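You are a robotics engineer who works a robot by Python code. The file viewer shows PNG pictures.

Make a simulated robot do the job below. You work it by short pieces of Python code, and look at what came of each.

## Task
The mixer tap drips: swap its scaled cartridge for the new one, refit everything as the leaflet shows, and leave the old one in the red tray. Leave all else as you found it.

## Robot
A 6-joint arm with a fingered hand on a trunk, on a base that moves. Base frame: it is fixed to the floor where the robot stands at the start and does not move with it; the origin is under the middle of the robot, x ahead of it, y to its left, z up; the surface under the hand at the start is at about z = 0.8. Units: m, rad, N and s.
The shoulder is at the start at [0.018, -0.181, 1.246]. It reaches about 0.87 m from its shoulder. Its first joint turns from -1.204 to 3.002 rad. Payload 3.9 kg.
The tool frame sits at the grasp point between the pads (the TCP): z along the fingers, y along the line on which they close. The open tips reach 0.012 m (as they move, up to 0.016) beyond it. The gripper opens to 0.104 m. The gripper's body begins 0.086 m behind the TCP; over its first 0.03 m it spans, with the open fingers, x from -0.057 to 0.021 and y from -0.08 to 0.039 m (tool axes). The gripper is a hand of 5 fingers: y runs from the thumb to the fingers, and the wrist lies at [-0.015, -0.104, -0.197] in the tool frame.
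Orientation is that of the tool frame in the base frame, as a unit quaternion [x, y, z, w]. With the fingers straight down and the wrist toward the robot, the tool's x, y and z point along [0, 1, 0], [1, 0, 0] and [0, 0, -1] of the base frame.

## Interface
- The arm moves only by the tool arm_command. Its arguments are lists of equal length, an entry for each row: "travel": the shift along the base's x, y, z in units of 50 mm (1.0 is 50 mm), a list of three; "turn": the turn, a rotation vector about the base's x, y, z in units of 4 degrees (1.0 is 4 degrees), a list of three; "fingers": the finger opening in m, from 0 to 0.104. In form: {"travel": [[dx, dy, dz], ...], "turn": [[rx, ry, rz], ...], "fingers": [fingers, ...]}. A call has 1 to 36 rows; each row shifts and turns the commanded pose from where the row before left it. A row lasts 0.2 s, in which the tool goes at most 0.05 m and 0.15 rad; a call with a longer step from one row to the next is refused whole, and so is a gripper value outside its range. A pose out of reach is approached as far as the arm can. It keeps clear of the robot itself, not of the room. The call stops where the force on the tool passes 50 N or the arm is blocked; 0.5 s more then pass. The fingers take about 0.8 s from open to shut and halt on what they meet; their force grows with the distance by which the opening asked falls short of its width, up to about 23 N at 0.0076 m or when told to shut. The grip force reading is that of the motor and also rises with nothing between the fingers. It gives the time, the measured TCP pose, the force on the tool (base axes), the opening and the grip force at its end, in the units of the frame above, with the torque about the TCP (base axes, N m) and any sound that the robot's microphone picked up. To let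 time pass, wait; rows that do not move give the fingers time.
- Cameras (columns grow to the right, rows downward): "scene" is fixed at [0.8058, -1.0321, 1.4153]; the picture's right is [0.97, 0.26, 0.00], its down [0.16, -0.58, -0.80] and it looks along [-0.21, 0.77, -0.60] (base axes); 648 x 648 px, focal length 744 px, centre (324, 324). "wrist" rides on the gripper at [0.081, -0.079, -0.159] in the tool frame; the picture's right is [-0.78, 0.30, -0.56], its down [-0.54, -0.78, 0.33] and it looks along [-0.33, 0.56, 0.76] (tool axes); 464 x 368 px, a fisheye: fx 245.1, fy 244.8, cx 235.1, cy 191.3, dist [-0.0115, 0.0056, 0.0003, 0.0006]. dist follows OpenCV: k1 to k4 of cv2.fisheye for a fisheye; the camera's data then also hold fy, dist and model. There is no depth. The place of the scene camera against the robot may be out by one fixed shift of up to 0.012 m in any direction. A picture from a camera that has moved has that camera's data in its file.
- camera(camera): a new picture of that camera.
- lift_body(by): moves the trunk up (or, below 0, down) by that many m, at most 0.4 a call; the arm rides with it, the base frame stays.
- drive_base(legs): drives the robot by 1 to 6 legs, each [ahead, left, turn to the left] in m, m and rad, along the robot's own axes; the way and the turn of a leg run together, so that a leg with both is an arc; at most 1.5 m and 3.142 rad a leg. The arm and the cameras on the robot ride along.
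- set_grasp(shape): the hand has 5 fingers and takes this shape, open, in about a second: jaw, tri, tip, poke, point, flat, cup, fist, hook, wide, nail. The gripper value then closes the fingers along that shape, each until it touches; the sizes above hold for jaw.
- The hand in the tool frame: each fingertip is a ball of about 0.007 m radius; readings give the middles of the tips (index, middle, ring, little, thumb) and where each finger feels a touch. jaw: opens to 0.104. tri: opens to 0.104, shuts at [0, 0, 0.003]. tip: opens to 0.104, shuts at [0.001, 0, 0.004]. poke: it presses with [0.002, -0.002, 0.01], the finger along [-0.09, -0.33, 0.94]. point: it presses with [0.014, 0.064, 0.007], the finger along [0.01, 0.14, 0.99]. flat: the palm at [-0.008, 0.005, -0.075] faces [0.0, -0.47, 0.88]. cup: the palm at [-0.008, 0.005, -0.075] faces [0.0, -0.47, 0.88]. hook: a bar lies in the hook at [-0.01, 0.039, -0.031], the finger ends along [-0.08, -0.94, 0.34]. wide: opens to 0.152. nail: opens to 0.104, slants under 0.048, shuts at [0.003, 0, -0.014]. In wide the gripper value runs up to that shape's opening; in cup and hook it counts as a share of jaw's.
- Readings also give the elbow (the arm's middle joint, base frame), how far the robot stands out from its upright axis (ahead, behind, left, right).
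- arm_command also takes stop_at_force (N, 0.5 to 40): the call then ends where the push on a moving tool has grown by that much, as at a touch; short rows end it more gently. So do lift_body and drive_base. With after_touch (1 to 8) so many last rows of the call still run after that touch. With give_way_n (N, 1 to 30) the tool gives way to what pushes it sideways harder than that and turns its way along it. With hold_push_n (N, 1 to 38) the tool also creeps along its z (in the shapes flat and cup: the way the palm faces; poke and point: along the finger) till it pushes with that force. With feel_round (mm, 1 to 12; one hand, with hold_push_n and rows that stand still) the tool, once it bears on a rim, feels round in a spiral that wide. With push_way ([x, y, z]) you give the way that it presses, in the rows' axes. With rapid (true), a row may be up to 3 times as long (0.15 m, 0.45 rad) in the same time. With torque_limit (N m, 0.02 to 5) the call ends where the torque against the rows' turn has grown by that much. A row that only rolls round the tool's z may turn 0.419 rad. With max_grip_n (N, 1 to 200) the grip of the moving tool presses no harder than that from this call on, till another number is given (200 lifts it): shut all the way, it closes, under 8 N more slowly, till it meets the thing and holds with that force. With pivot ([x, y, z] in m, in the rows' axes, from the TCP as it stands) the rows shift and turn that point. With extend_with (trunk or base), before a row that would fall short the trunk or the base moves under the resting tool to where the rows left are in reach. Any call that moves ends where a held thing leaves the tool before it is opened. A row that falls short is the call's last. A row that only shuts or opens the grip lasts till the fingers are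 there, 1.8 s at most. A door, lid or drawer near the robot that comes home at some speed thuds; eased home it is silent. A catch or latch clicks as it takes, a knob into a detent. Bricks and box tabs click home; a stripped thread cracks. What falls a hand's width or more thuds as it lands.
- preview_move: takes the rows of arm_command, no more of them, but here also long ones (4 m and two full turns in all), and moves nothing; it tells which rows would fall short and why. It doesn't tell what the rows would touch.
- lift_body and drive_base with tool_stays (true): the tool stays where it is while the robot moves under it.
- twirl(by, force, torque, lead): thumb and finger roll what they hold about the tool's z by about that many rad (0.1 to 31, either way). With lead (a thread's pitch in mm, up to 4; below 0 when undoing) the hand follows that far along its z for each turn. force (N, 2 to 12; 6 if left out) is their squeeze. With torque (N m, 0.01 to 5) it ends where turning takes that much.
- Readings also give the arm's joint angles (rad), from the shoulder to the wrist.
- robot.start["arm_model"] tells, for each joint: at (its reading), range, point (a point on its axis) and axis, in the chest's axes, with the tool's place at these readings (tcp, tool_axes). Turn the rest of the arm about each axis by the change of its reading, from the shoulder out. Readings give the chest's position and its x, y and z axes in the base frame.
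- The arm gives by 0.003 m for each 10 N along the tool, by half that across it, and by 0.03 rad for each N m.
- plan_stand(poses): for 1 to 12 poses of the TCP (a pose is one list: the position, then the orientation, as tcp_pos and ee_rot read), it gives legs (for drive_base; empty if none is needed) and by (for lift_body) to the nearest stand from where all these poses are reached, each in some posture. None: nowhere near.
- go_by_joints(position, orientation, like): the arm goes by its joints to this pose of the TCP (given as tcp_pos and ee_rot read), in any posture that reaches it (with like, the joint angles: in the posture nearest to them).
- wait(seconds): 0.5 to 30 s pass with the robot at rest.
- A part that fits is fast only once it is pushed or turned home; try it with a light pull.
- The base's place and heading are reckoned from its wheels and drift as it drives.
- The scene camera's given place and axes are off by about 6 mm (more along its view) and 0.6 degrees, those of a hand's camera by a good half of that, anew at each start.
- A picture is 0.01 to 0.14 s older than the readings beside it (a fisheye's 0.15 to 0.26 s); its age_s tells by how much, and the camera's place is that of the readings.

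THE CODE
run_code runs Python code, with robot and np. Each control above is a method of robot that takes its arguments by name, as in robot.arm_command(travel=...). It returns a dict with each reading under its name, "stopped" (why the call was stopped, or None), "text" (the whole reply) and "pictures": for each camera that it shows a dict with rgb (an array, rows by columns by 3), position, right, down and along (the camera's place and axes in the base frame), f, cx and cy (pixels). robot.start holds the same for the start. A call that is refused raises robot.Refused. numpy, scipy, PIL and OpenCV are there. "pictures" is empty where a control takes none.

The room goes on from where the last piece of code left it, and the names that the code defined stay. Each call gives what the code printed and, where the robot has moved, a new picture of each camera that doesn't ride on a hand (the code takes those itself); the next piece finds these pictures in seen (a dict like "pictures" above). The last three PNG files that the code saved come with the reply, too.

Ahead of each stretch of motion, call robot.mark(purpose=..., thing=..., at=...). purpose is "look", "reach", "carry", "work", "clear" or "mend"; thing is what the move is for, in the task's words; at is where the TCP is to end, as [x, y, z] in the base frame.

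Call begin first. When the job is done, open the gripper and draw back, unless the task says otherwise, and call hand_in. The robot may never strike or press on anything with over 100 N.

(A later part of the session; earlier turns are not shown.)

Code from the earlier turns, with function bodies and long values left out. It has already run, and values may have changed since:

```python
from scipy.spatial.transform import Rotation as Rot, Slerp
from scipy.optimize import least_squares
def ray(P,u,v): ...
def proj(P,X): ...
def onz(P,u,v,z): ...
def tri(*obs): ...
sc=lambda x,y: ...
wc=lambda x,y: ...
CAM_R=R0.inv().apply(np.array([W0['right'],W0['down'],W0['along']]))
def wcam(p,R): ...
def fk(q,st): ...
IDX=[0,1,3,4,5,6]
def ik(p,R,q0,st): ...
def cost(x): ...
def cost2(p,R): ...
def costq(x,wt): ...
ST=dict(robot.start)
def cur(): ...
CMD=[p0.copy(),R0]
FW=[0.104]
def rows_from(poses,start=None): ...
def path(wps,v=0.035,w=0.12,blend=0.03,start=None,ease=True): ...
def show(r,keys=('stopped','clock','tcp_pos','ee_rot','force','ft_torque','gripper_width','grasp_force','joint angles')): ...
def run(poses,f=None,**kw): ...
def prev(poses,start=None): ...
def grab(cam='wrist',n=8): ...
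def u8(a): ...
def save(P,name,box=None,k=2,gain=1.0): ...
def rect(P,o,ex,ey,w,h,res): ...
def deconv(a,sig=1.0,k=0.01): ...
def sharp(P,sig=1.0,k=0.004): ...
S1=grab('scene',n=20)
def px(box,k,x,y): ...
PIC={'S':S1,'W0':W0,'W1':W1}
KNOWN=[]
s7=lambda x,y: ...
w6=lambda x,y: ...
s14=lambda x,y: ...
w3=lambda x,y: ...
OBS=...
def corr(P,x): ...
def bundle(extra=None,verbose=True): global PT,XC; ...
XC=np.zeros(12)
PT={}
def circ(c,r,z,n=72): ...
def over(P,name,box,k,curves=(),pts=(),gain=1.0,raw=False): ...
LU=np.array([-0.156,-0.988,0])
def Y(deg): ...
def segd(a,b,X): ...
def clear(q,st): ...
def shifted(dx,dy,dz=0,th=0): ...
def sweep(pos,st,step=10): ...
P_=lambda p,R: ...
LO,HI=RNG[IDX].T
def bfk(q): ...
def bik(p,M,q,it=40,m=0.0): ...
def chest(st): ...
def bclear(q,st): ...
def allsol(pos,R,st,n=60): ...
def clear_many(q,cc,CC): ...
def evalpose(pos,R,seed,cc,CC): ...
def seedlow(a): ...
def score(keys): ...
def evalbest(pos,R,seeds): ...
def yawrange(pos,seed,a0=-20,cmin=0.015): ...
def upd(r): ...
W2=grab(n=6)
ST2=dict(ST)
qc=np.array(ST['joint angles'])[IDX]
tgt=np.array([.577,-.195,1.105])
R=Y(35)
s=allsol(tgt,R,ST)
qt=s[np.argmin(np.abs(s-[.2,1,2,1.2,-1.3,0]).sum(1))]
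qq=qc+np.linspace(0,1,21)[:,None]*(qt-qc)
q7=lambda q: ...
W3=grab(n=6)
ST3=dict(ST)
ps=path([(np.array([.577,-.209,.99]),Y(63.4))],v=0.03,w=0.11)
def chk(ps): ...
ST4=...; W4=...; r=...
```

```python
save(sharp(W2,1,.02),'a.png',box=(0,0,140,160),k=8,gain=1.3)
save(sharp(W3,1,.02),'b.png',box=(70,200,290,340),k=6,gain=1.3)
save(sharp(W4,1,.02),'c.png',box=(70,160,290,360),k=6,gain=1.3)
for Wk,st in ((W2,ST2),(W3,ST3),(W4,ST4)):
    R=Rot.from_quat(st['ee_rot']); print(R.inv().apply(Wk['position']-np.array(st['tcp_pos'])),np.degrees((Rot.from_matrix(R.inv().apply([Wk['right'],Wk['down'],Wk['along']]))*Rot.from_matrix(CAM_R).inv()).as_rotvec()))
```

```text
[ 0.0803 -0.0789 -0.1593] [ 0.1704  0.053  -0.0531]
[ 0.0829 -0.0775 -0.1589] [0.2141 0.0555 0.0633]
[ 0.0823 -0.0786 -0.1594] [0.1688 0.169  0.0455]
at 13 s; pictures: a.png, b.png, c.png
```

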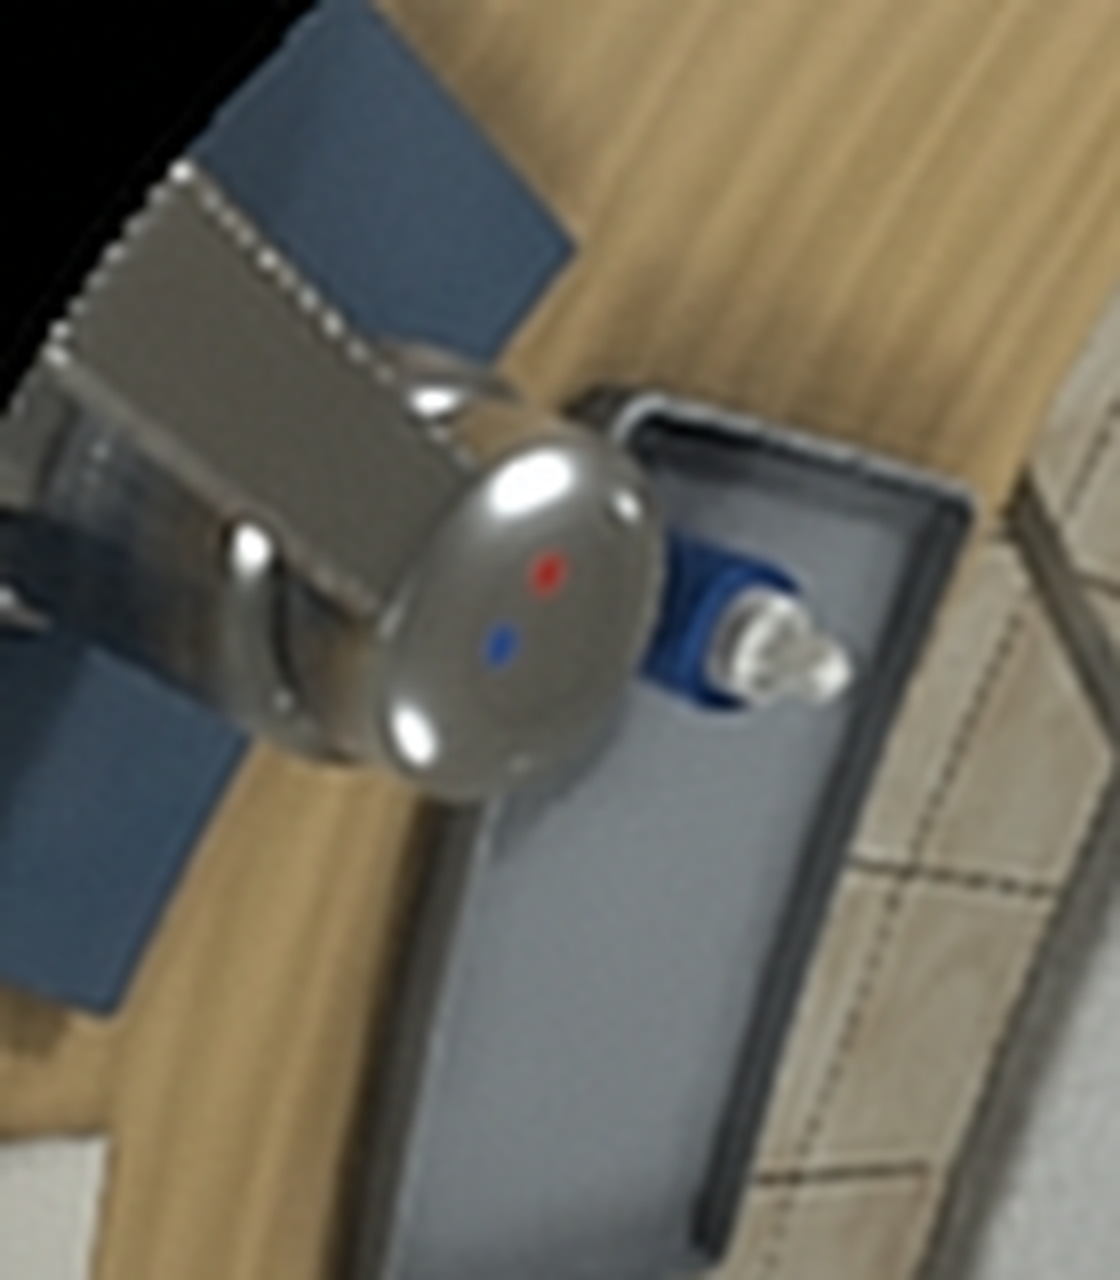

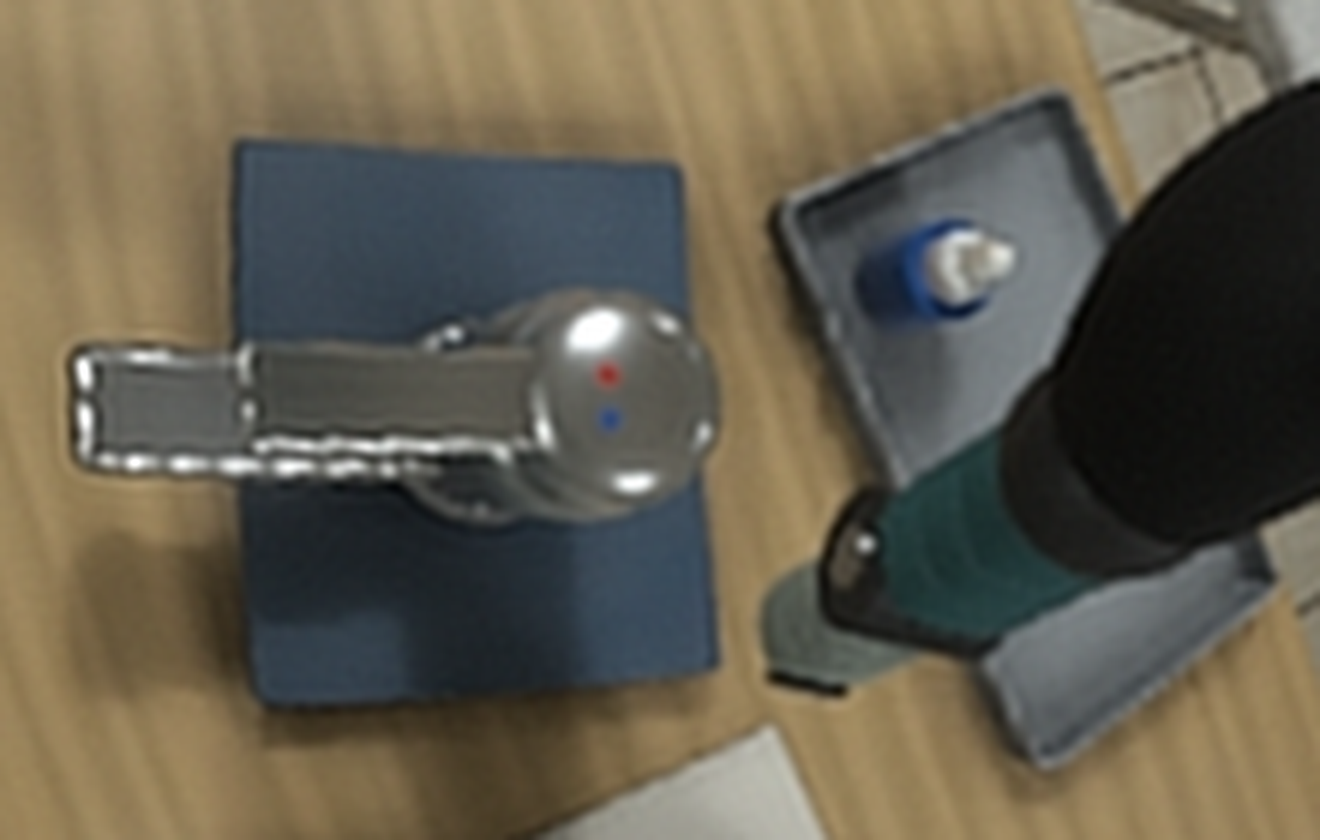

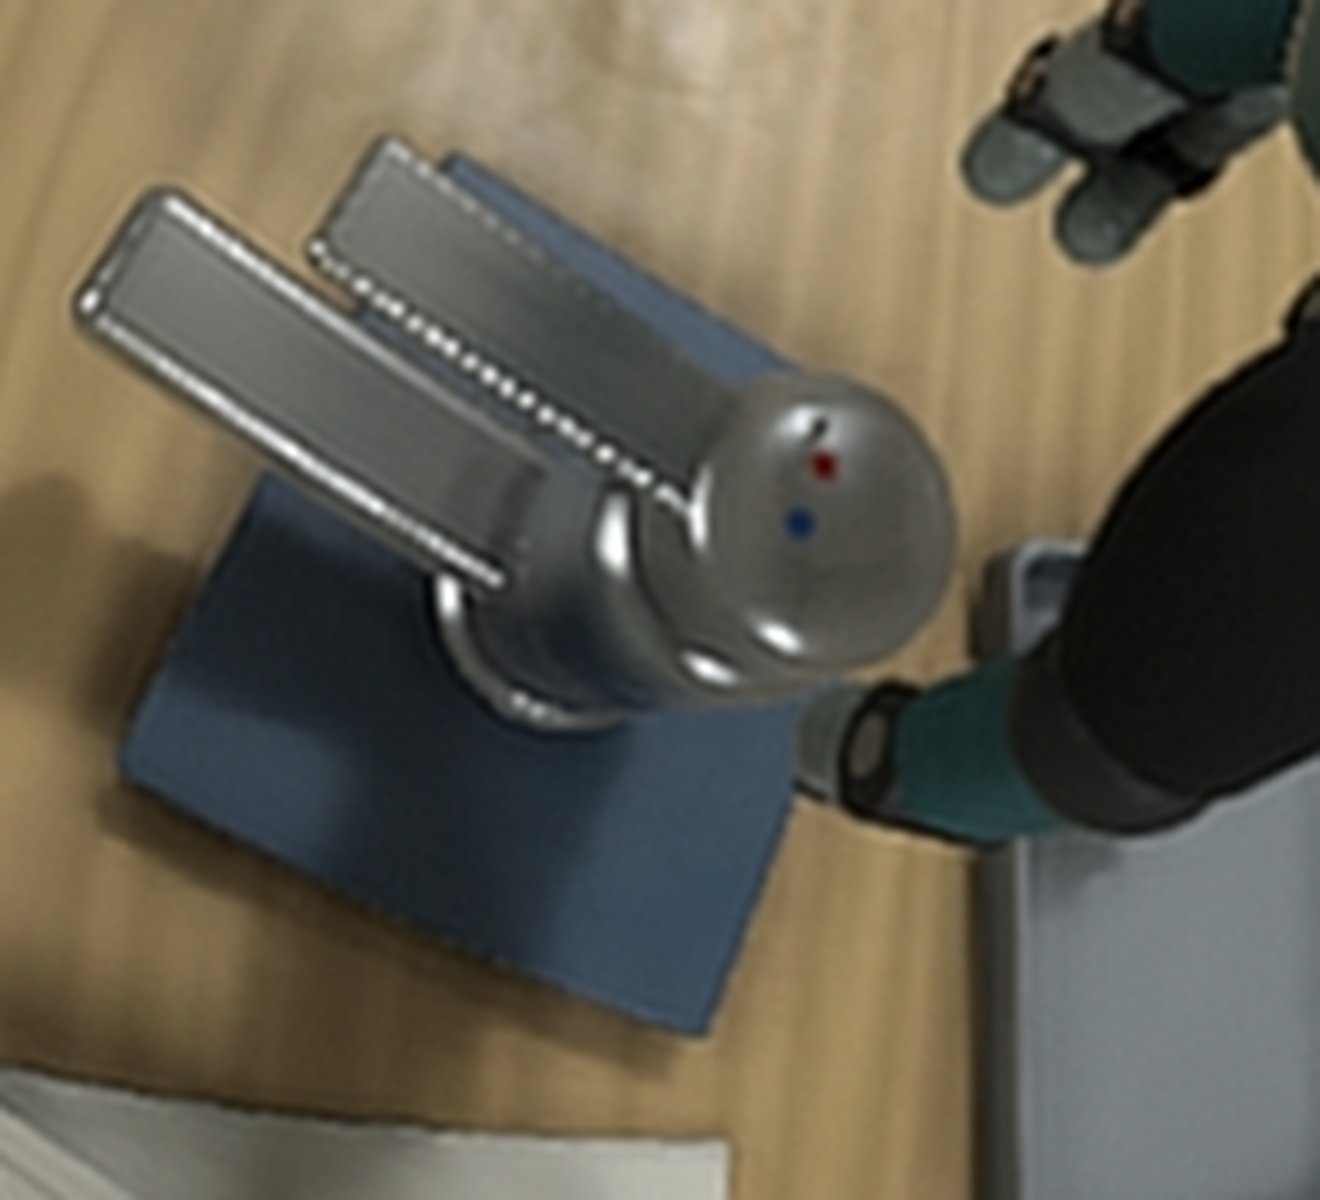

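```python
def tipsof(st): return np.array(st['tcp_pos'])+Rot.from_quat(st['ee_rot']).apply(st['fingertips'])
PIC.update(W2=W2,W3=W3,W4=W4)
a8=lambda x,y:px((0,0),8,x,y); b6=lambda x,y:px((70,200),6,x,y); c6=lambda x,y:px((70,160),6,x,y); s6=lambda x,y:px((220,60),6,x,y)
OBS+=[('W2','red',a8(546,572),.3),('W2','blue',a8(499,648),.3),('W2','stem',a8(830,670),.6),('W2','pl_e',a8(580,250),.6),('W2','pl_s',a8(113,1018),.6),('W2','sb',a8(108,1133),.6),
('W3','red',b6(608,375),.3),('W3','blue',b6(609,418),.3),('W3','stem',b6(998,258),.5),('W3','pl_e',b6(682,163),.5),('W3','pl_s',b6(719,668),.5),('W3','pl_n',b6(238,141),.7),('W3','pl_w',b6(262,708),.8),('W3','sb',b6(771,726),.5),
('W4','red',c6(824,465),.3),('W4','blue',c6(800,523),.3),('W4','pl_s',c6(706,1038),.5),('W4','pl_w',c6(120,770),.8),('W4','pl_n',c6(452,150),.8),('W4','sb',c6(727,1139),.5)]
KN=[(k,X,uv,s,'W1' if i<5 or i>=8 else 'W0') for i,(k,X,uv,s) in enumerate(KNOWN) if k=='S']
t4=tipsof(ST4)
KN+=[('W4',t4[0],c6(1003,165),.6,'W4'),('W4',t4[1],c6(1097,225),.6,'W4'),('W4',t4[4],c6(845,745),1.2,'W4'),('S',t4[0],s6(672,630),.7,'W4'),('S',t4[1],s6(732,655),.7,'W4'),('S',t4[4],s6(428,775),.8,'W4')]
EPO={'W0':1,'W1':1}
XE=np.zeros(3); XV={}
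def se2(e,X):
    c=np.array([0.577,-0.209,0]); return Rot.from_euler('z',e[2]).apply(np.asarray(X)-c)+c+[e[0],e[1],0]
def camof(k,x,e,v):
    P=PIC[k]
    if k=='S': return corr(P,x)
    Q=corr(P,x+np.r_[np.zeros(6),v])
    if EPO.get(k)==1:
        Rz=Rot.from_euler('z',e[2]); Q['position']=se2(e,Q['position'])
        for a in ('right','down','along'): Q[a]=Rz.apply(Q[a])
    return Q
def bundle2(verbose=True):
    global XC,PT,XE,XV
    names=sorted({o[1] for o in OBS}); ks=[k for k in PIC if k!='S']; X0=[]
    for n in names:
        ob=[(PIC[o[0]],*o[2]) for o in OBS if o[1]==n]
        X0.append(PT[n] if n in PT else (tri(*ob)[0] if len(ob)>1 else onz(*ob[0],0.82)))
    nv=15+6*len(ks)
    def un(x):
        v=dict(zip(ks,x[15:nv].reshape(-1,6))); return {k:camof(k,x[:12],x[12:15],v.get(k)) for k in PIC},dict(zip(names,x[nv:].reshape(-1,3))),v
    def f(x):
        C,pt,v=un(x); e=x[12:15]
        r=[x[:3]/0.009,x[3:6]/0.008,x[6:9]/0.0025,x[9:12]/0.005,e/[.005,.005,.01],(x[15:nv].reshape(-1,6)/[.0007,.0007,.0007,.002,.002,.002]).ravel()]
        for k,X,uv,s,at in KN: r.append((proj(C[k],se2(e,X) if EPO.get(at)==1 else X)-uv)/s)
        for k,n,uv,s in OBS: r.append((proj(C[k],pt[n])-uv)/s)
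        a,b,c,d=[pt[n] for n in ('pl_s','pl_e','pl_n','pl_w')]
        r.append(np.r_[a[2]-b[2],a[2]-c[2],a[2]-d[2],(a+c-b-d)[:2],pt['red'][2]-pt['blue'][2],(b-a)@(d-a)/0.15]/0.0004)
        return np.concatenate(r)
    s=least_squares(f,np.r_[XC,XE,np.ravel([XV.get(k,np.zeros(6)) for k in ks]),np.ravel(X0)],loss='soft_l1',x_scale=0.001,max_nfev=40)
    XC=s.x[:12]; XE=s.x[12:15]; C,PT,XV=un(s.x)
    if verbose:
        print('cost',s.cost,'XC',XC,'XE',XE); print(XV)
        for n in names: print(n,PT[n],[(o[0],(proj(C[o[0]],PT[n])-o[2]).round(1).tolist()) for o in OBS if o[1]==n])
        print([(k,(proj(C[k],se2(XE,X) if EPO.get(at)==1 else X)-uv).round(1).tolist()) for k,X,uv,s,at in KN])
    return C
CAMS=bundle2()
ang=np.arctan2(*(PT['pl_w']-PT['pl_s'])[1::-1]); print('spout dir',np.degrees(ang),'centre',(PT['pl_w']+PT['pl_e'])/2,(PT['red']+PT['blue'])/2)
TAP=((PT['pl_w']+PT['pl_e'])/2)[:2]
cs=[circ(TAP,0.0315,0.819),circ(TAP,0.0275,0.876),circ(TAP,0.0275,0.921),circ(TAP,0.0235,0.930),circ(TAP,0.0235,0.951)]
over(S1,'s1.png',(260,180,360,310),9,cs)
Q=dict(CAMS['W4']);Q['rgb']=sharp(W4,1,.02)['rgb']; over(Q,'c.png',(130,200,250,300),10,cs,gain=1.3,raw=True);
```

```text
cost 24.33084487363667 XC [-0.0038  0.0137  0.0118 -0.0021  0.0119 -0.0094  0.0015  0.0007  0.0003 -0.0077 -0.0018  0.0016] XE [-0.0025 -0.0021 -0.002 ]
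{'W0': array([-0.0002,  0.0001, -0.    , -0.0004, -0.    ,  0.0003]), 'W1': array([-0.0004,  0.0003,  0.0003, -0.0007, -0.0007, -0.0005]), 'W2': array([ 0.0002, -0.0022, -0.0003,  0.0022, -0.0001,  0.0011]), 'W3': array([ 0.0003,  0.0006, -0.0001, -0.0017,  0.0006, -0.0012]), 'W4': array([ 0.0002, -0.0001,  0.0002,  0.0002, -0.0001,  0.0006])}
blue [ 0.5672 -0.2139  0.9583] [('S', [-0.1, -0.0]), ('W0', [0.1, 0.0]), ('W2', [0.0, -0.4]), ('W3', [0.1, 0.3]), ('W4', [0.0, -0.0])]
d1 [ 0.5071 -0.3471  0.9643] [('W0', [-0.5, -0.2]), ('W1', [-0.0, 0.5])]
lb [ 0.4228 -0.321   0.8091] [('W0', [-0.3, -0.1]), ('W1', [0.1, 0.5])]
lt [ 0.5699 -0.3453  1.0652] [('S', [0.0, -0.3]), ('W0', [-0.1, -0.2]), ('W1', [-1.5, 0.2])]
n5 [ 0.4814 -0.3469  0.9158] [('W0', [0.1, 0.0]), ('W1', [-0.0, -0.1])]
pl_e [ 0.6787 -0.1709  0.8176] [('S', [-0.4, 0.2]), ('W2', [-0.2, -0.6]), ('W3', [-0.1, 0.3])]
pl_n [ 0.547  -0.1045  0.8174] [('W0', [-0.2, -0.5]), ('W3', [0.0, -0.1]), ('W4', [0.1, -0.1])]
pl_s [ 0.6029 -0.3206  0.8175] [('S', [0.2, -0.0]), ('W0', [0.6, 0.2]), ('W2', [0.2, 0.1]), ('W3', [0.5, 0.2]), ('W4', [-0.2, -0.1])]
pl_w [ 0.4713 -0.2542  0.8175] [('W0', [0.3, -0.5]), ('W3', [-0.2, -0.5]), ('W4', [-0.3, -0.1])]
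red [ 0.5719 -0.2051  0.9584] [('S', [-0.0, 0.1]), ('W0', [-0.3, 0.0]), ('W2', [-0.0, 0.1]), ('W3', [-0.1, -0.1]), ('W4', [0.2, 0.0])]
sb [ 0.6114 -0.352   0.8034] [('S', [0.1, -0.0]), ('W0', [-0.2, 0.2]), ('W2', [-0.0, 0.1]), ('W3', [0.2, -0.1]), ('W4', [-0.1, -0.0])]
sp1 [ 0.4761 -0.1473  0.8798] [('S', [0.1, -0.0]), ('W0', [-0.0, 0.1])]
sp2 [ 0.4634 -0.1705  0.8783] [('S', [0.2, -0.1]), ('W0', [-0.0, 0.2])]
stem [ 0.7363 -0.2447  0.8732] [('S', [0.1, -0.1]), ('W0', [0.3, 0.5]), ('W2', [0.0, -0.0]), ('W3', [-0.2, -0.2])]
tr1 [ 0.7049 -0.2007  0.821 ] [('S', [-0.4, 0.3]), ('W0', [0.1, -1.0])]
tr2 [ 0.8372 -0.213   0.8218] [('S', [-0.3, 0.3]), ('W0', [0.1, -0.8])]
[('S', [-0.8, -0.9]), ('S', [-0.3, 0.3]), ('S', [-1.3, 0.0]), ('S', [0.1, 1.7]), ('S', [0.2, -0.6]), ('S', [-0.3, 0.2]), ('S', [0.9, 0.7]), ('S', [1.2, 0.9]), ('W4', [-0.4, -0.4]), ('W4', [-0.1, 0.9]), ('W4', [2.2, -0.5]), ('S', [0.1, -0.0]), ('S', [0.9, -0.0]), ('S', [-0.3, -1.0])]
spout dir 153.22182470221478 centre [ 0.575  -0.2125  0.8175] [ 0.5695 -0.2095  0.9584]
at 13 s; pictures: s1.png, c.png
```

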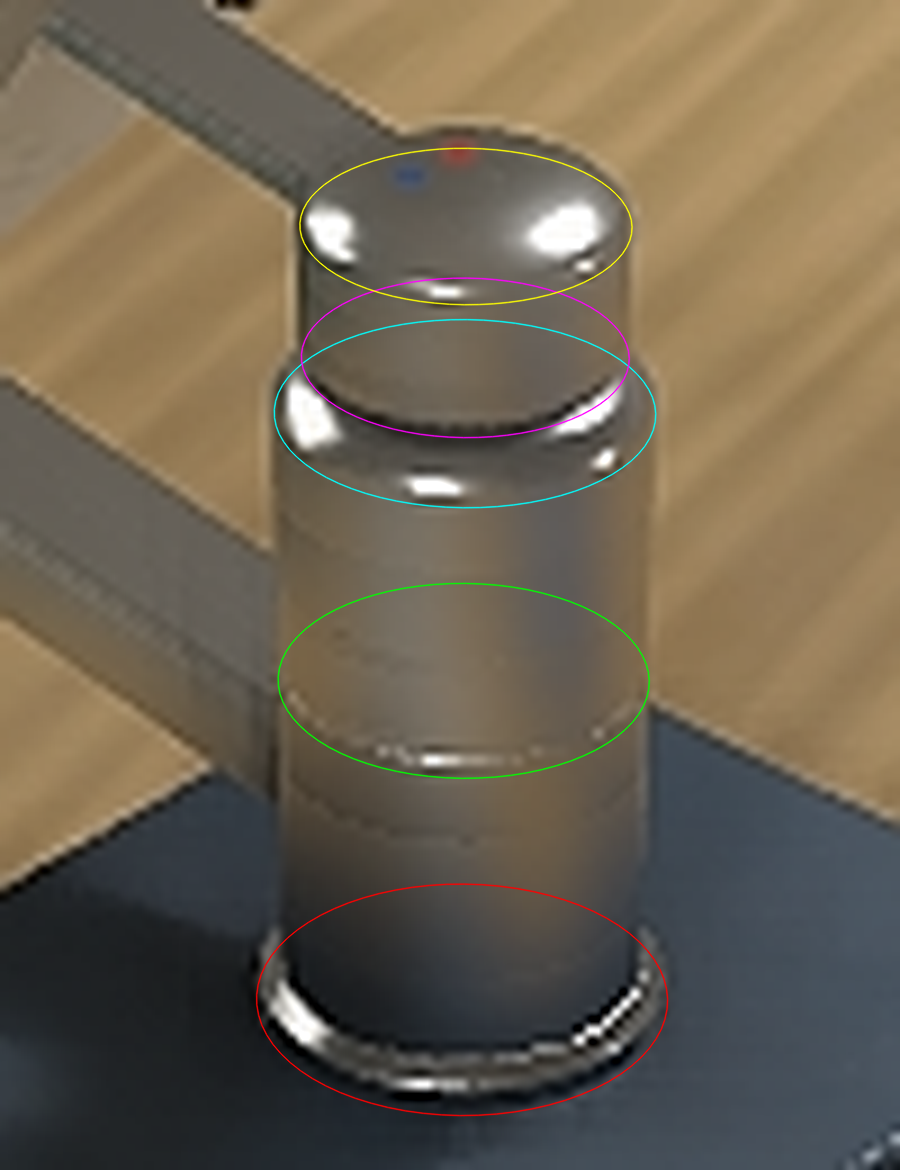

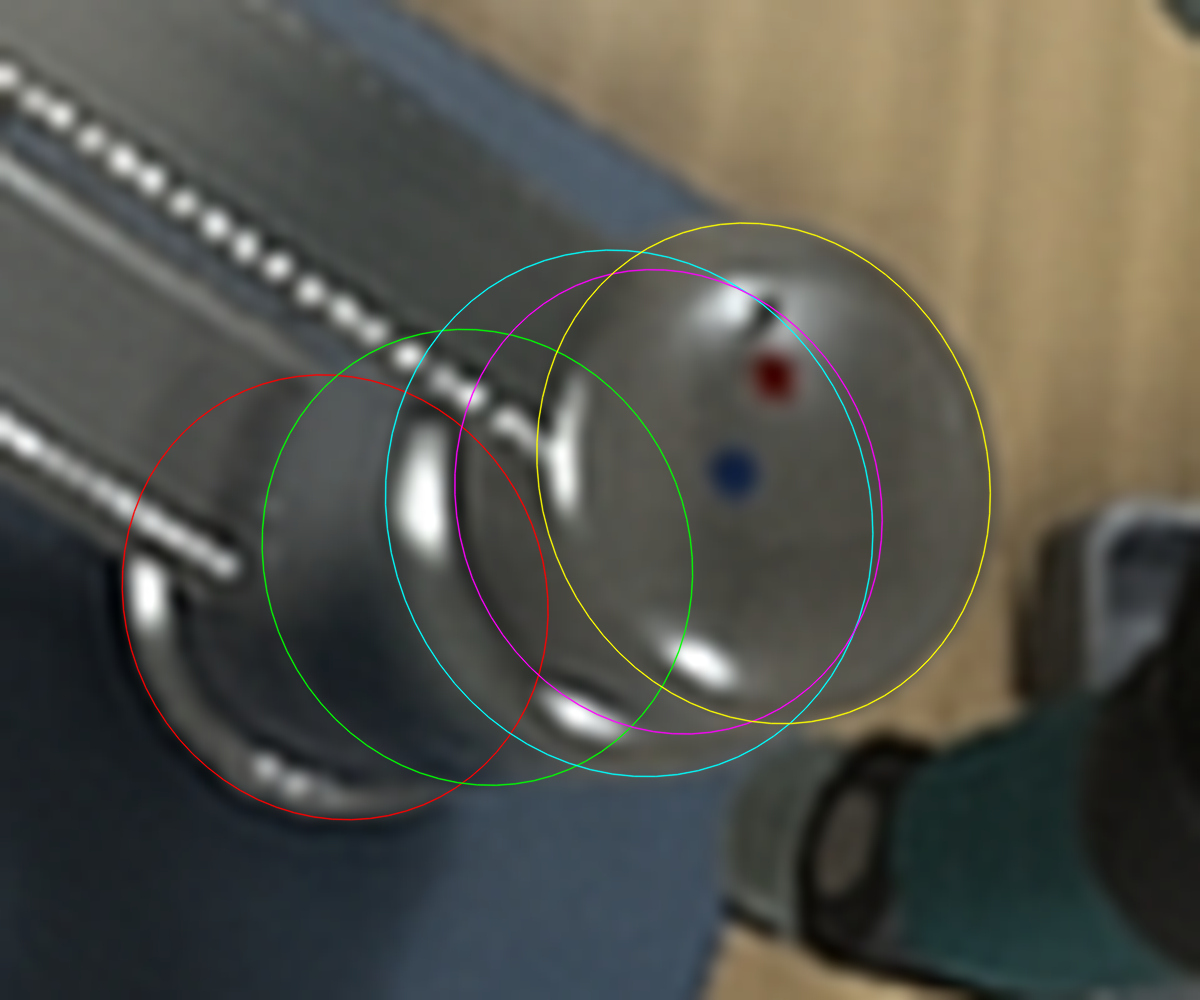

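```python
TAP=np.array([0.5748,-0.2122]); T=lambda z:np.array([TAP[0],TAP[1],z])
LT=PT['lt'];LB=PT['lb']; LGs=np.array([LT+(LB-LT)*b+LU*0.40*a for a in np.linspace(0,1,21) for b in (0,0.08,0.2,0.4,0.7)])
robot.mark(purpose='reach',thing='tap lever',at=T(.946).tolist())
ps=path([(T(.946),Y(63.2))],v=0.02); chk(ps)
r=run(ps,f=np.linspace(0.072,0.064,len(ps)))
def grip(f,n=1,**kw):
    r=run([(CMD[0].copy(),CMD[1])]*n,f=f,**kw); print('  tips',r['fingertips']); return r
r=grip(0.0,3,max_grip_n=20)
```

```text
chk: rows 4 max err 0.0000 min clear 0.028 min margin 0.62 end q [ 0.16  0.83  1.69  1.32 -1.36 -0.83]
{'stopped': None, 'clock': 14.9, 'tcp_pos': [0.5747, -0.2137, 0.9483], 'ee_rot': [0.231, 0.973, 0.001, 0.0], 'force': [0.5, 0.0, 0.2], 'ft_torque': [-0.02, 0.01, 0.01], 'gripper_width': 0.0644, 'grasp_force': 0.1, 'joint angles': [0.148, 0.843, 0.0, 1.716, 1.326, -1.36, -0.81]}
  > joints allow a turn about the tool's z of: [2.793, -0.698]
  err [-0.0001 -0.0015  0.0023] [ 0.1115 -0.0266  0.0893]
{'stopped': None, 'clock': 17.1, 'tcp_pos': [0.5739, -0.2131, 0.9471], 'ee_rot': [0.231, 0.973, 0.0, 0.0], 'force': [0.5, 0.4, 0.4], 'ft_torque': [-0.04, 0.02, 0.03], 'gripper_width': 0.0386, 'grasp_force': 20.1, 'joint angles': [0.15, 0.841, 0.0, 1.714, 1.325, -1.361, -0.81]}
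  > mean force: [0.33, 0.28, 0.04]
  > touch: [[0.0082, 0.0229, 0.004], [-0.0081, 0.0227, 0.0042], -, -, [0.0005, -0.0245, 0.0034]]
  > joints allow a turn about the tool's z of: [2.793, -0.698]
  err [-0.0009 -0.0009  0.0011] [0.     0.     0.0893]
  tips [[0.0087, 0.0259, 0.0042], [-0.0097, 0.027, 0.0034], [-0.0235, -0.0072, -0.0637], [-0.0358, -0.0077, -0.069], [-0.0004, -0.0276, 0.0037]]
at 17 s; pictures: scene
```

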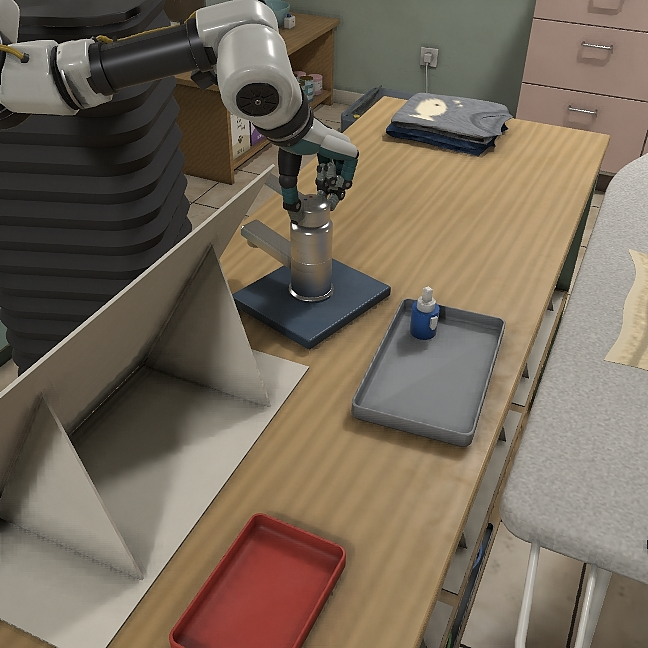

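```python
GL=dict(p=CMD[0].copy(),R=CMD[1],tips=np.array(ST['fingertips']))
W5=grab(n=4); ST5=dict(ST)
robot.mark(purpose='work',thing='tap lever',at=T(.985).tolist())
ps=[(T(z),Y(63.2)) for z in np.linspace(.946,.986,9)[1:]]
r=run(ps,stop_at_force=28); print(r['fingertips'])
W6=grab(n=6); S6=grab('scene',n=6); ST6=dict(ST); save(sharp(W6,1,.02),'w.png',box=(100,130,330,330),k=5,gain=1.3); save(S6,'s.png',box=(240,130,380,310),k=7)
```

```text
{'stopped': None, 'clock': 19.1, 'tcp_pos': [0.5762, -0.2131, 0.987], 'ee_rot': [0.231, 0.973, 0.0, 0.001], 'force': [-0.3, 0.1, -1.5], 'ft_torque': [0.01, 0.01, -0.02], 'gripper_width': 0.0383, 'grasp_force': 20.1, 'joint angles': [0.168, 0.92, 0.0, 1.778, 1.389, -1.377, -0.735]}
  > touch: [[0.0075, 0.0224, 0.0041], [-0.0079, 0.0218, 0.0049], -, -, [0.0011, -0.0247, 0.0036]]
  > joints allow a turn about the tool's z of: [2.618, -0.698]
  > heard: pop
  err [ 0.0014 -0.0009  0.001 ] [-0.0266 -0.1115  0.0893]
[[0.0087, 0.0259, 0.0042], [-0.0101, 0.0255, 0.0043], [-0.025, -0.0047, -0.0662], [-0.037, -0.0063, -0.0701], [-0.0004, -0.0291, 0.0032]]
at 19 s; pictures: scene, w.png, s.png
```

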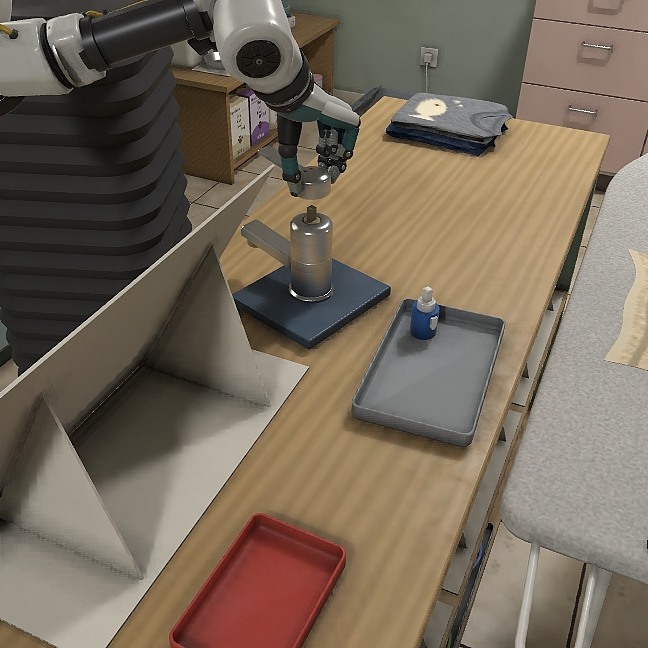

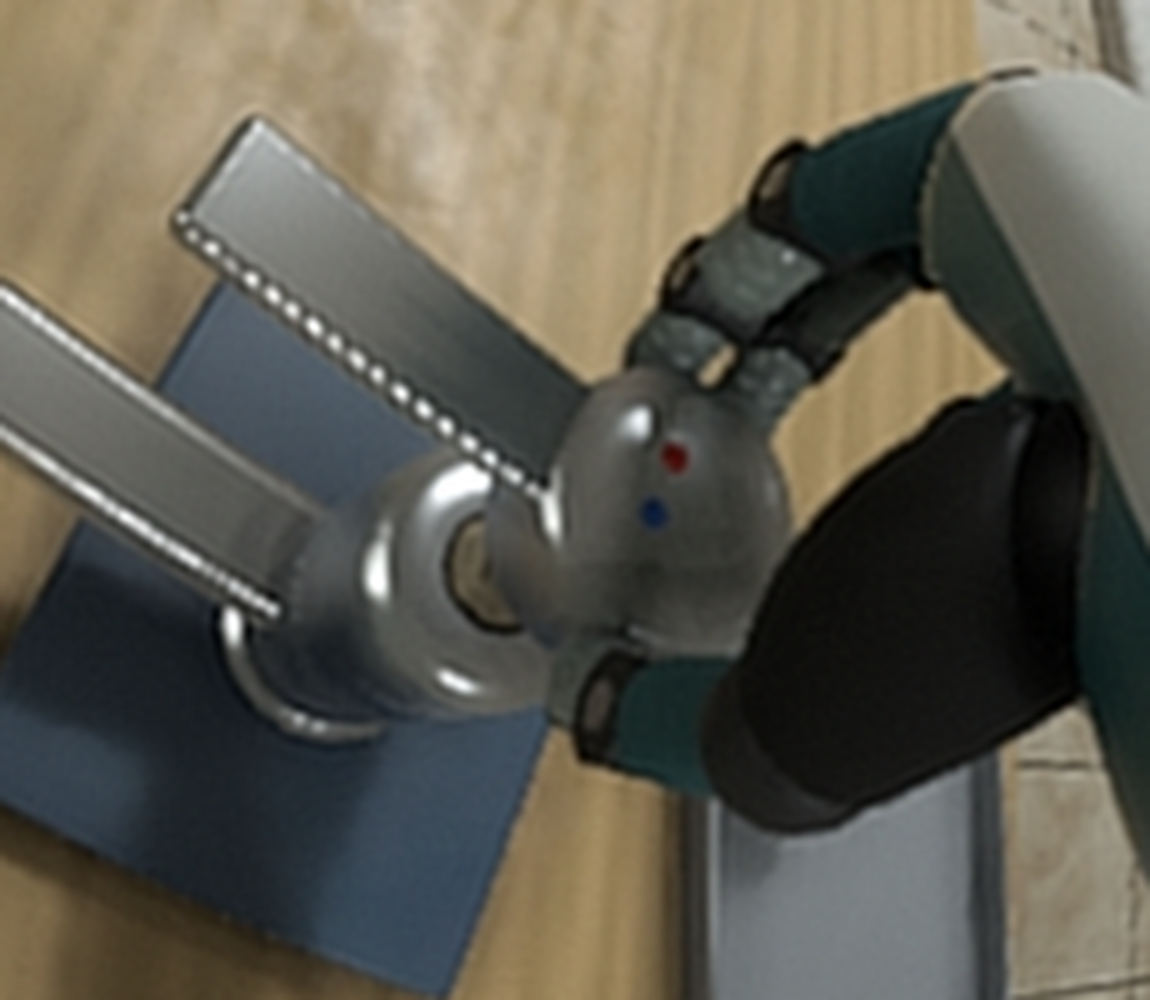

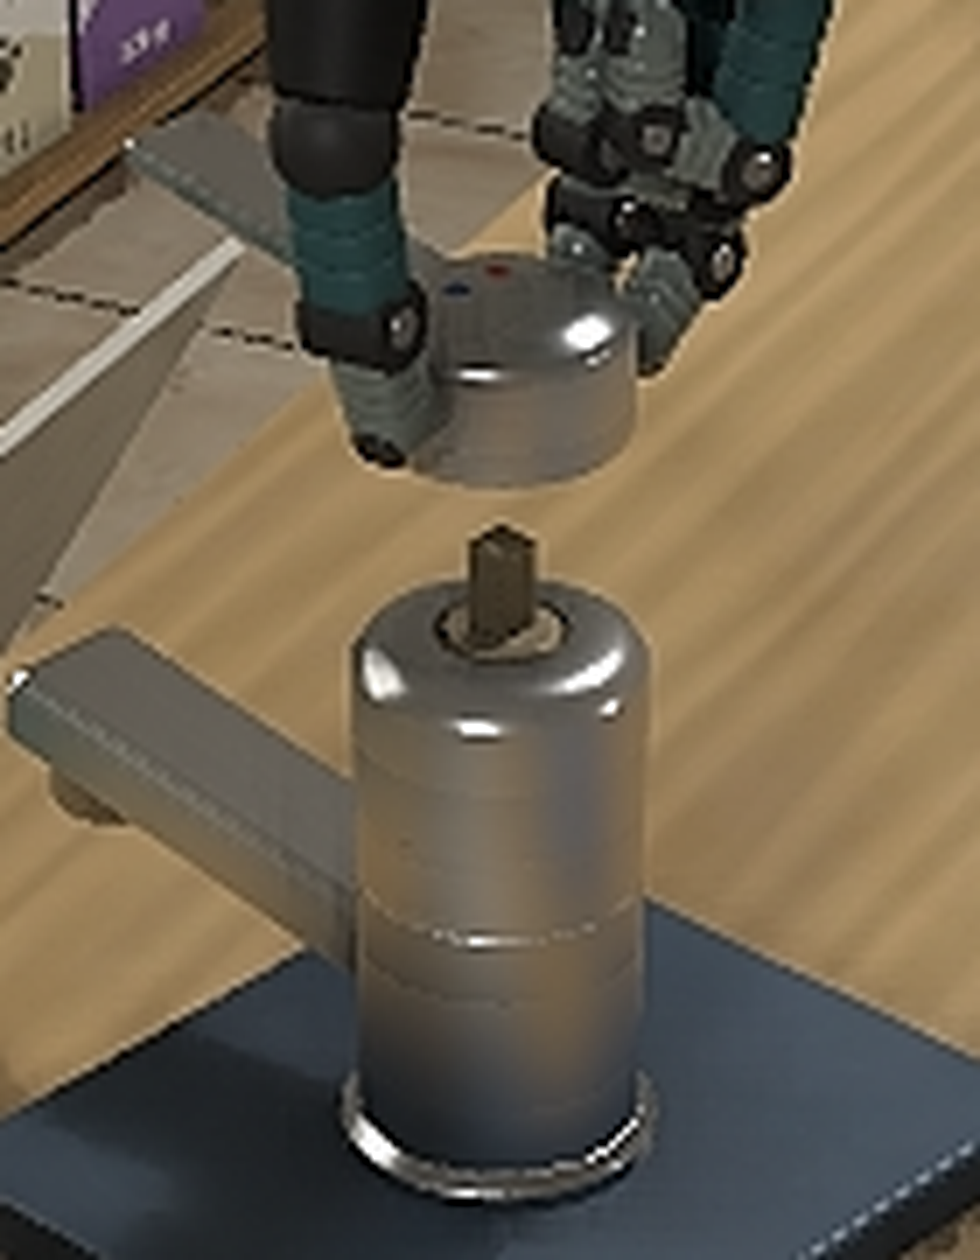

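```python
PL=np.array([0.615,0.05]); at=lambda xy,z:np.array([xy[0],xy[1],z])
robot.mark(purpose='carry',thing='tap lever',at=at(PL,.816).tolist())
ps=path([(np.array([.585,-.13,.985]),Y(63.2)),(at(PL,.90),Y(63.2)),(at(PL,.828),Y(63.2))],v=0.04); chk(ps); r=prev(ps)
if 'every row' in r['text']:
    r=run(ps)
    r=run([(at(PL,z),Y(63.2)) for z in np.arange(.825,.8085,-.002)],stop_at_force=3); print(r['fingertips'])
    W7=grab(n=4); S7=grab('scene',n=4); save(sharp(W7,1,.02),'w.png',box=(100,130,330,330),k=5,gain=1.3); save(S7,'s.png',box=(290,120,430,270),k=7)
```

```text
chk: rows 11 max err 0.0000 min clear 0.063 min margin 0.38 end q [ 0.39 -0.03  1.34  0.49 -1.33 -0.94]
every row is in reach
fingertips at the last pose, as now bent (base frame): [[0.619, 0.078, 0.825], [0.635, 0.069, 0.825], [0.636, 0.035, 0.895], [0.645, 0.028, 0.899], [0.602, 0.024, 0.826]]
{'stopped': None, 'clock': 21.7, 'tcp_pos': [0.6159, 0.0498, 0.8279], 'ee_rot': [0.231, 0.973, 0.0, 0.0], 'force': [0.2, 0.2, -1.1], 'ft_torque': [0.0, 0.01, 0.01], 'gripper_width': 0.0383, 'grasp_force': 20.1, 'joint angles': [0.387, -0.026, 0.0, 1.342, 0.489, -1.332, -0.944]}
  > touch: [[0.0079, 0.023, 0.0038], [-0.008, 0.0221, 0.0039], -, -, [0.0012, -0.0234, 0.0024]]
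  > joints allow a turn about the tool's z of: [0.524, -0.873]
  err [ 0.0009 -0.0002 -0.0001] [0.     0.     0.0893]
{'stopped': "stopped in row 7: the force on the tool changed by as much as was asked; the commanded pose now lies on the row's line, as far along as the tool got", 'clock': 23.7, 'tcp_pos': [0.6167, 0.0501, 0.8173], 'ee_rot': [0.231, 0.973, 0.0, 0.0], 'force': [0.0, -0.7, -0.7], 'ft_torque': [-0.02, 0.04, 0.01], 'gripper_width': 0.0383, 'grasp_force': 20.1, 'joint angles': [0.387, -0.026, 0.0, 1.309, 0.492, -1.304, -0.958]}
  > touch: [[0.0076, 0.0228, 0.0041], [-0.0088, 0.0221, 0.004], -, -, [0.0017, -0.0242, 0.003]]
  > joints allow a turn about the tool's z of: [0.524, -0.873]
  > stopped in row 7: the force on the tool changed by as much as was asked; the commanded pose now lies on the row's line, as far along as the tool got
  err [0.0017 0.0001 0.0083] [0.     0.     0.0893]
[[0.0087, 0.0259, 0.0042], [-0.0101, 0.0255, 0.0043], [-0.025, -0.0047, -0.0662], [-0.037, -0.0063, -0.0701], [0.0005, -0.0287, 0.0028]]
at 24 s; pictures: scene, w.png, s.png
```

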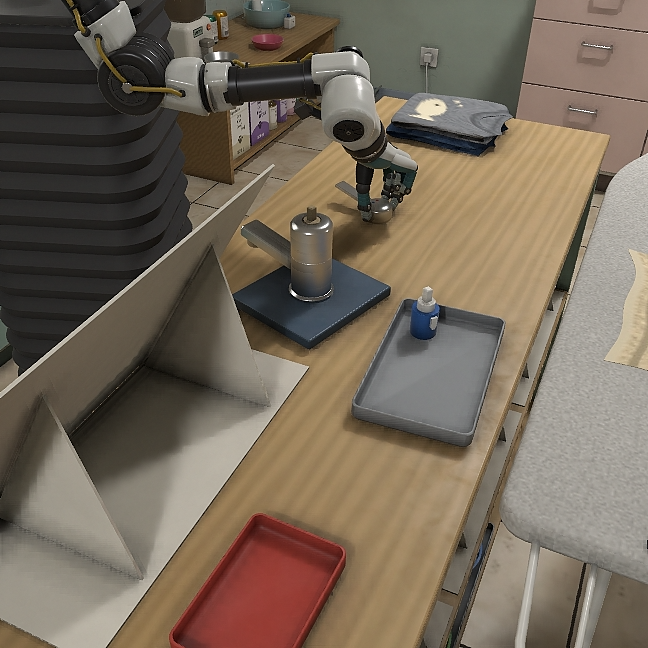

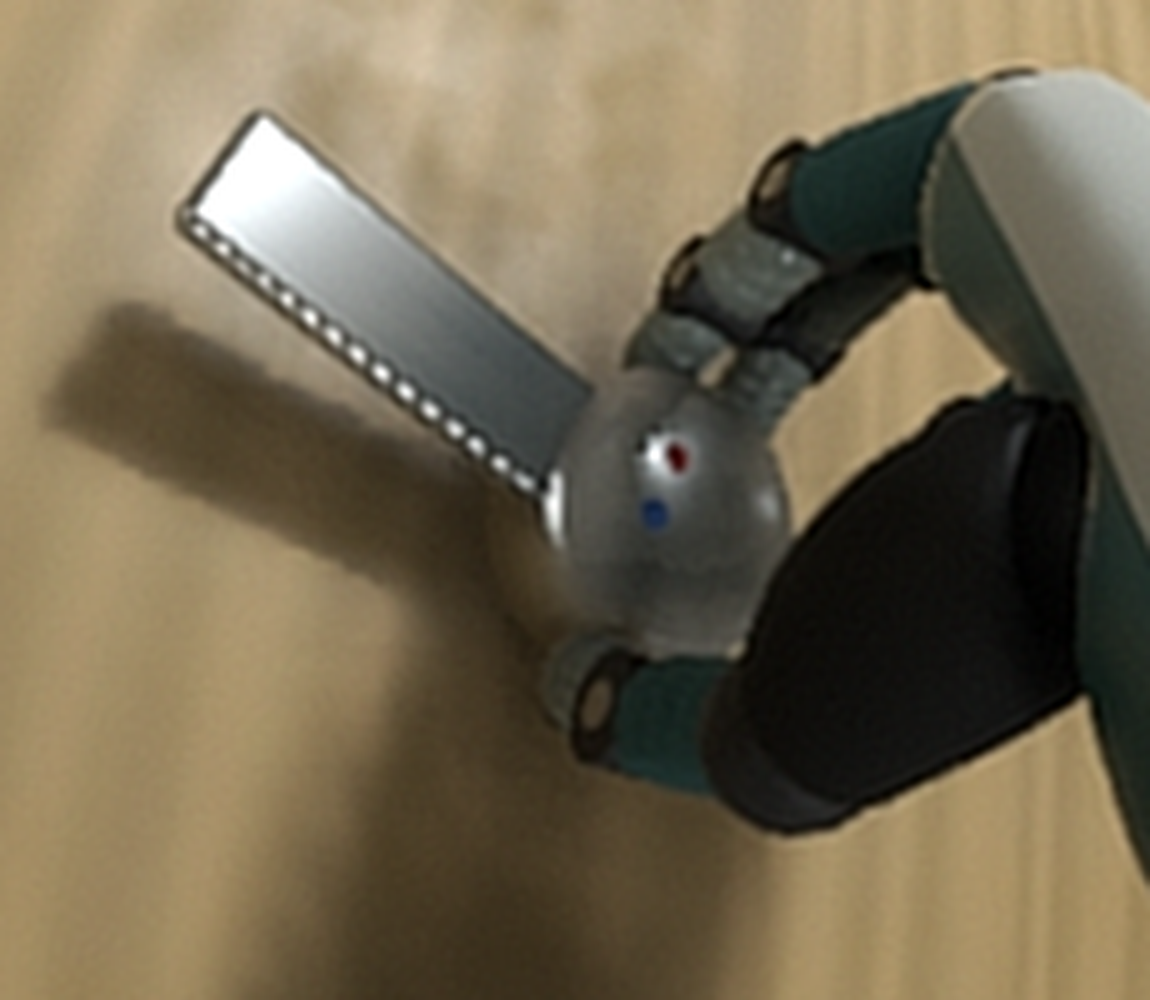

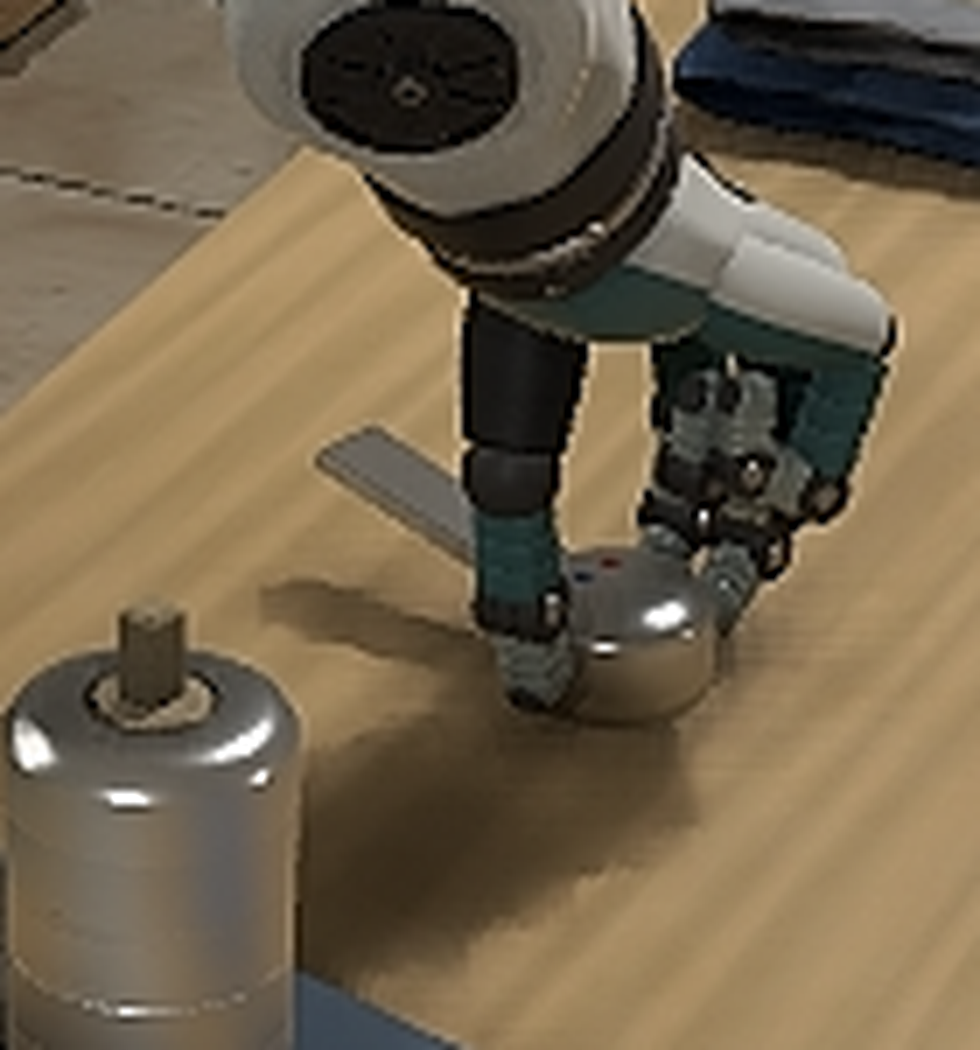

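```python
def run(poses,f=None,**kw):
    tr,tu=rows_from(poses); n=len(tr); start=[CMD[0].copy(),CMD[1]]
    if f is None: fs=[FW[0]]*n
    elif np.isscalar(f): fs=[float(f)]*n
    else: fs=[float(x) for x in f]
    r=robot.arm_command(travel=tr,turn=tu,fingers=fs,**kw)
    ST.update(r); FW[0]=fs[-1]; p,R=cur()
    if 'give_way_n' in kw or 'feel_round' in kw: CMD[:]=[p,R]
    elif 'hold_push_n' in kw: CMD[:]=[np.r_[poses[-1][0][:2],p[2]],poses[-1][1] if not r['stopped'] else R]
    elif r['stopped'] and "row's line" in r['stopped']:
        al=[start]+list(poses); best=None
        for (a,Ra),(b,Rb) in zip(al[:-1],al[1:]):
            for t in np.linspace(0,1,21):
                pp=a+(b-a)*t; RR=Rot.from_rotvec((Rb*Ra.inv()).as_rotvec()*t)*Ra; d=np.linalg.norm(pp-p)+0.2*(RR*R.inv()).magnitude()
                if best is None or d<best[0]: best=(d,pp,RR)
        CMD[:]=best[1:]
    elif r['stopped']: CMD[:]=[p,R]
    else: CMD[:]=[np.array(poses[-1][0]),poses[-1][1]]
    show(r); print('  err',p-poses[-1][0],np.degrees((R*poses[-1][1].inv()).as_rotvec()),'yaw',yaw())
    return r
def yaw(): 
    y=cur()[1].apply([0,1,0]); return round(float(np.degrees(np.arctan2(y[1],y[0]))),1)
CMD[:]=[at(PL,.8173),Y(63.2)]; GL['park']=CMD[0].copy(); W7b=W7
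robot.mark(purpose='clear',thing='tap lever',at=at(PL,.88).tolist())
r=grip(0.066,2)
robot.mark(purpose='reach',thing='chrome cover',at=T(.916).tolist())
ps=path([(at(PL,.89),Y(63.2)),(np.array([.585,-.13,.985]),Y(30)),(T(.985),Y(20)),(T(.916),Y(20))],v=0.04,blend=0.025); chk(ps); r=prev(ps)
print(np.array([p for p,R in ps]))
if 'every row' in r['text']:
    r=run(ps,f=np.minimum(0.076,np.linspace(0.066,0.09,len(ps))))
    W8=grab(n=4); S8=grab('scene',n=4); ST8=dict(ST); save(sharp(W8,1,.02),'w.png',box=(100,130,330,330),k=5,gain=1.3); save(S8,'s.png',box=(250,140,420,290),k=7)
```

```text
{'stopped': None, 'clock': 26.0, 'tcp_pos': [0.6164, 0.0505, 0.8172], 'ee_rot': [0.231, 0.973, 0.0, 0.0], 'force': [-0.1, -0.1, 0.5], 'ft_torque': [0.01, -0.01, 0.02], 'gripper_width': 0.0668, 'grasp_force': 0.1, 'joint angles': [0.386, -0.026, 0.0, 1.311, 0.492, -1.304, -0.96]}
  > mean force: [0.06, 0.12, 0.08]
  > joints allow a turn about the tool's z of: [0.524, -0.873]
  err [ 0.0014  0.0005 -0.0001] [0.     0.     0.0893] yaw 63.3
  tips [[0.0087, 0.0399, 0.0042], [-0.0091, 0.0405, 0.004], [-0.0255, -0.0076, -0.0556], [-0.036, -0.0081, -0.0613], [0.0002, -0.0406, 0.0036]]
chk: rows 12 max err 0.0000 min clear 0.058 min margin 0.38 end q [-0.07  0.72  1.88  0.71 -1.09  0.04]
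every row is in reach
fingertips at the last pose, as now bent (base frame): [[0.609, -0.19, 0.912], [0.615, -0.207, 0.912], [0.577, -0.238, 0.972], [0.58, -0.248, 0.978], [0.536, -0.226, 0.913]]
[[ 0.615   0.05    0.8351]
 [ 0.6148  0.0488  0.8738]
 [ 0.6115  0.0289  0.901 ]
 [ 0.6057 -0.0055  0.9193]
 [ 0.6    -0.0401  0.9375]
 [ 0.5942 -0.0746  0.9558]
 [ 0.5885 -0.1092  0.9739]
 [ 0.5831 -0.1457  0.9844]
 [ 0.5782 -0.1847  0.985 ]
 [ 0.5751 -0.2099  0.9709]
 [ 0.5748 -0.2122  0.9338]
 [ 0.5748 -0.2122  0.916 ]]
{'stopped': None, 'clock': 29.5, 'tcp_pos': [0.5753, -0.2132, 0.9172], 'ee_rot': [0.574, 0.819, 0.0, 0.0], 'force': [0.7, -1.3, 0.2], 'ft_torque': [0.02, 0.02, 0.03], 'gripper_width': 0.0762, 'grasp_force': 0.1, 'joint angles': [-0.066, 0.71, 0.0, 1.899, 0.689, -1.107, 0.047]}
  > joints allow a turn about the tool's z of: [2.269, -1.571]
  err [ 0.0005 -0.001   0.0012] [ 0.      0.     -0.0497] yaw 20.0
at 30 s; pictures: scene, w.png, s.png
```

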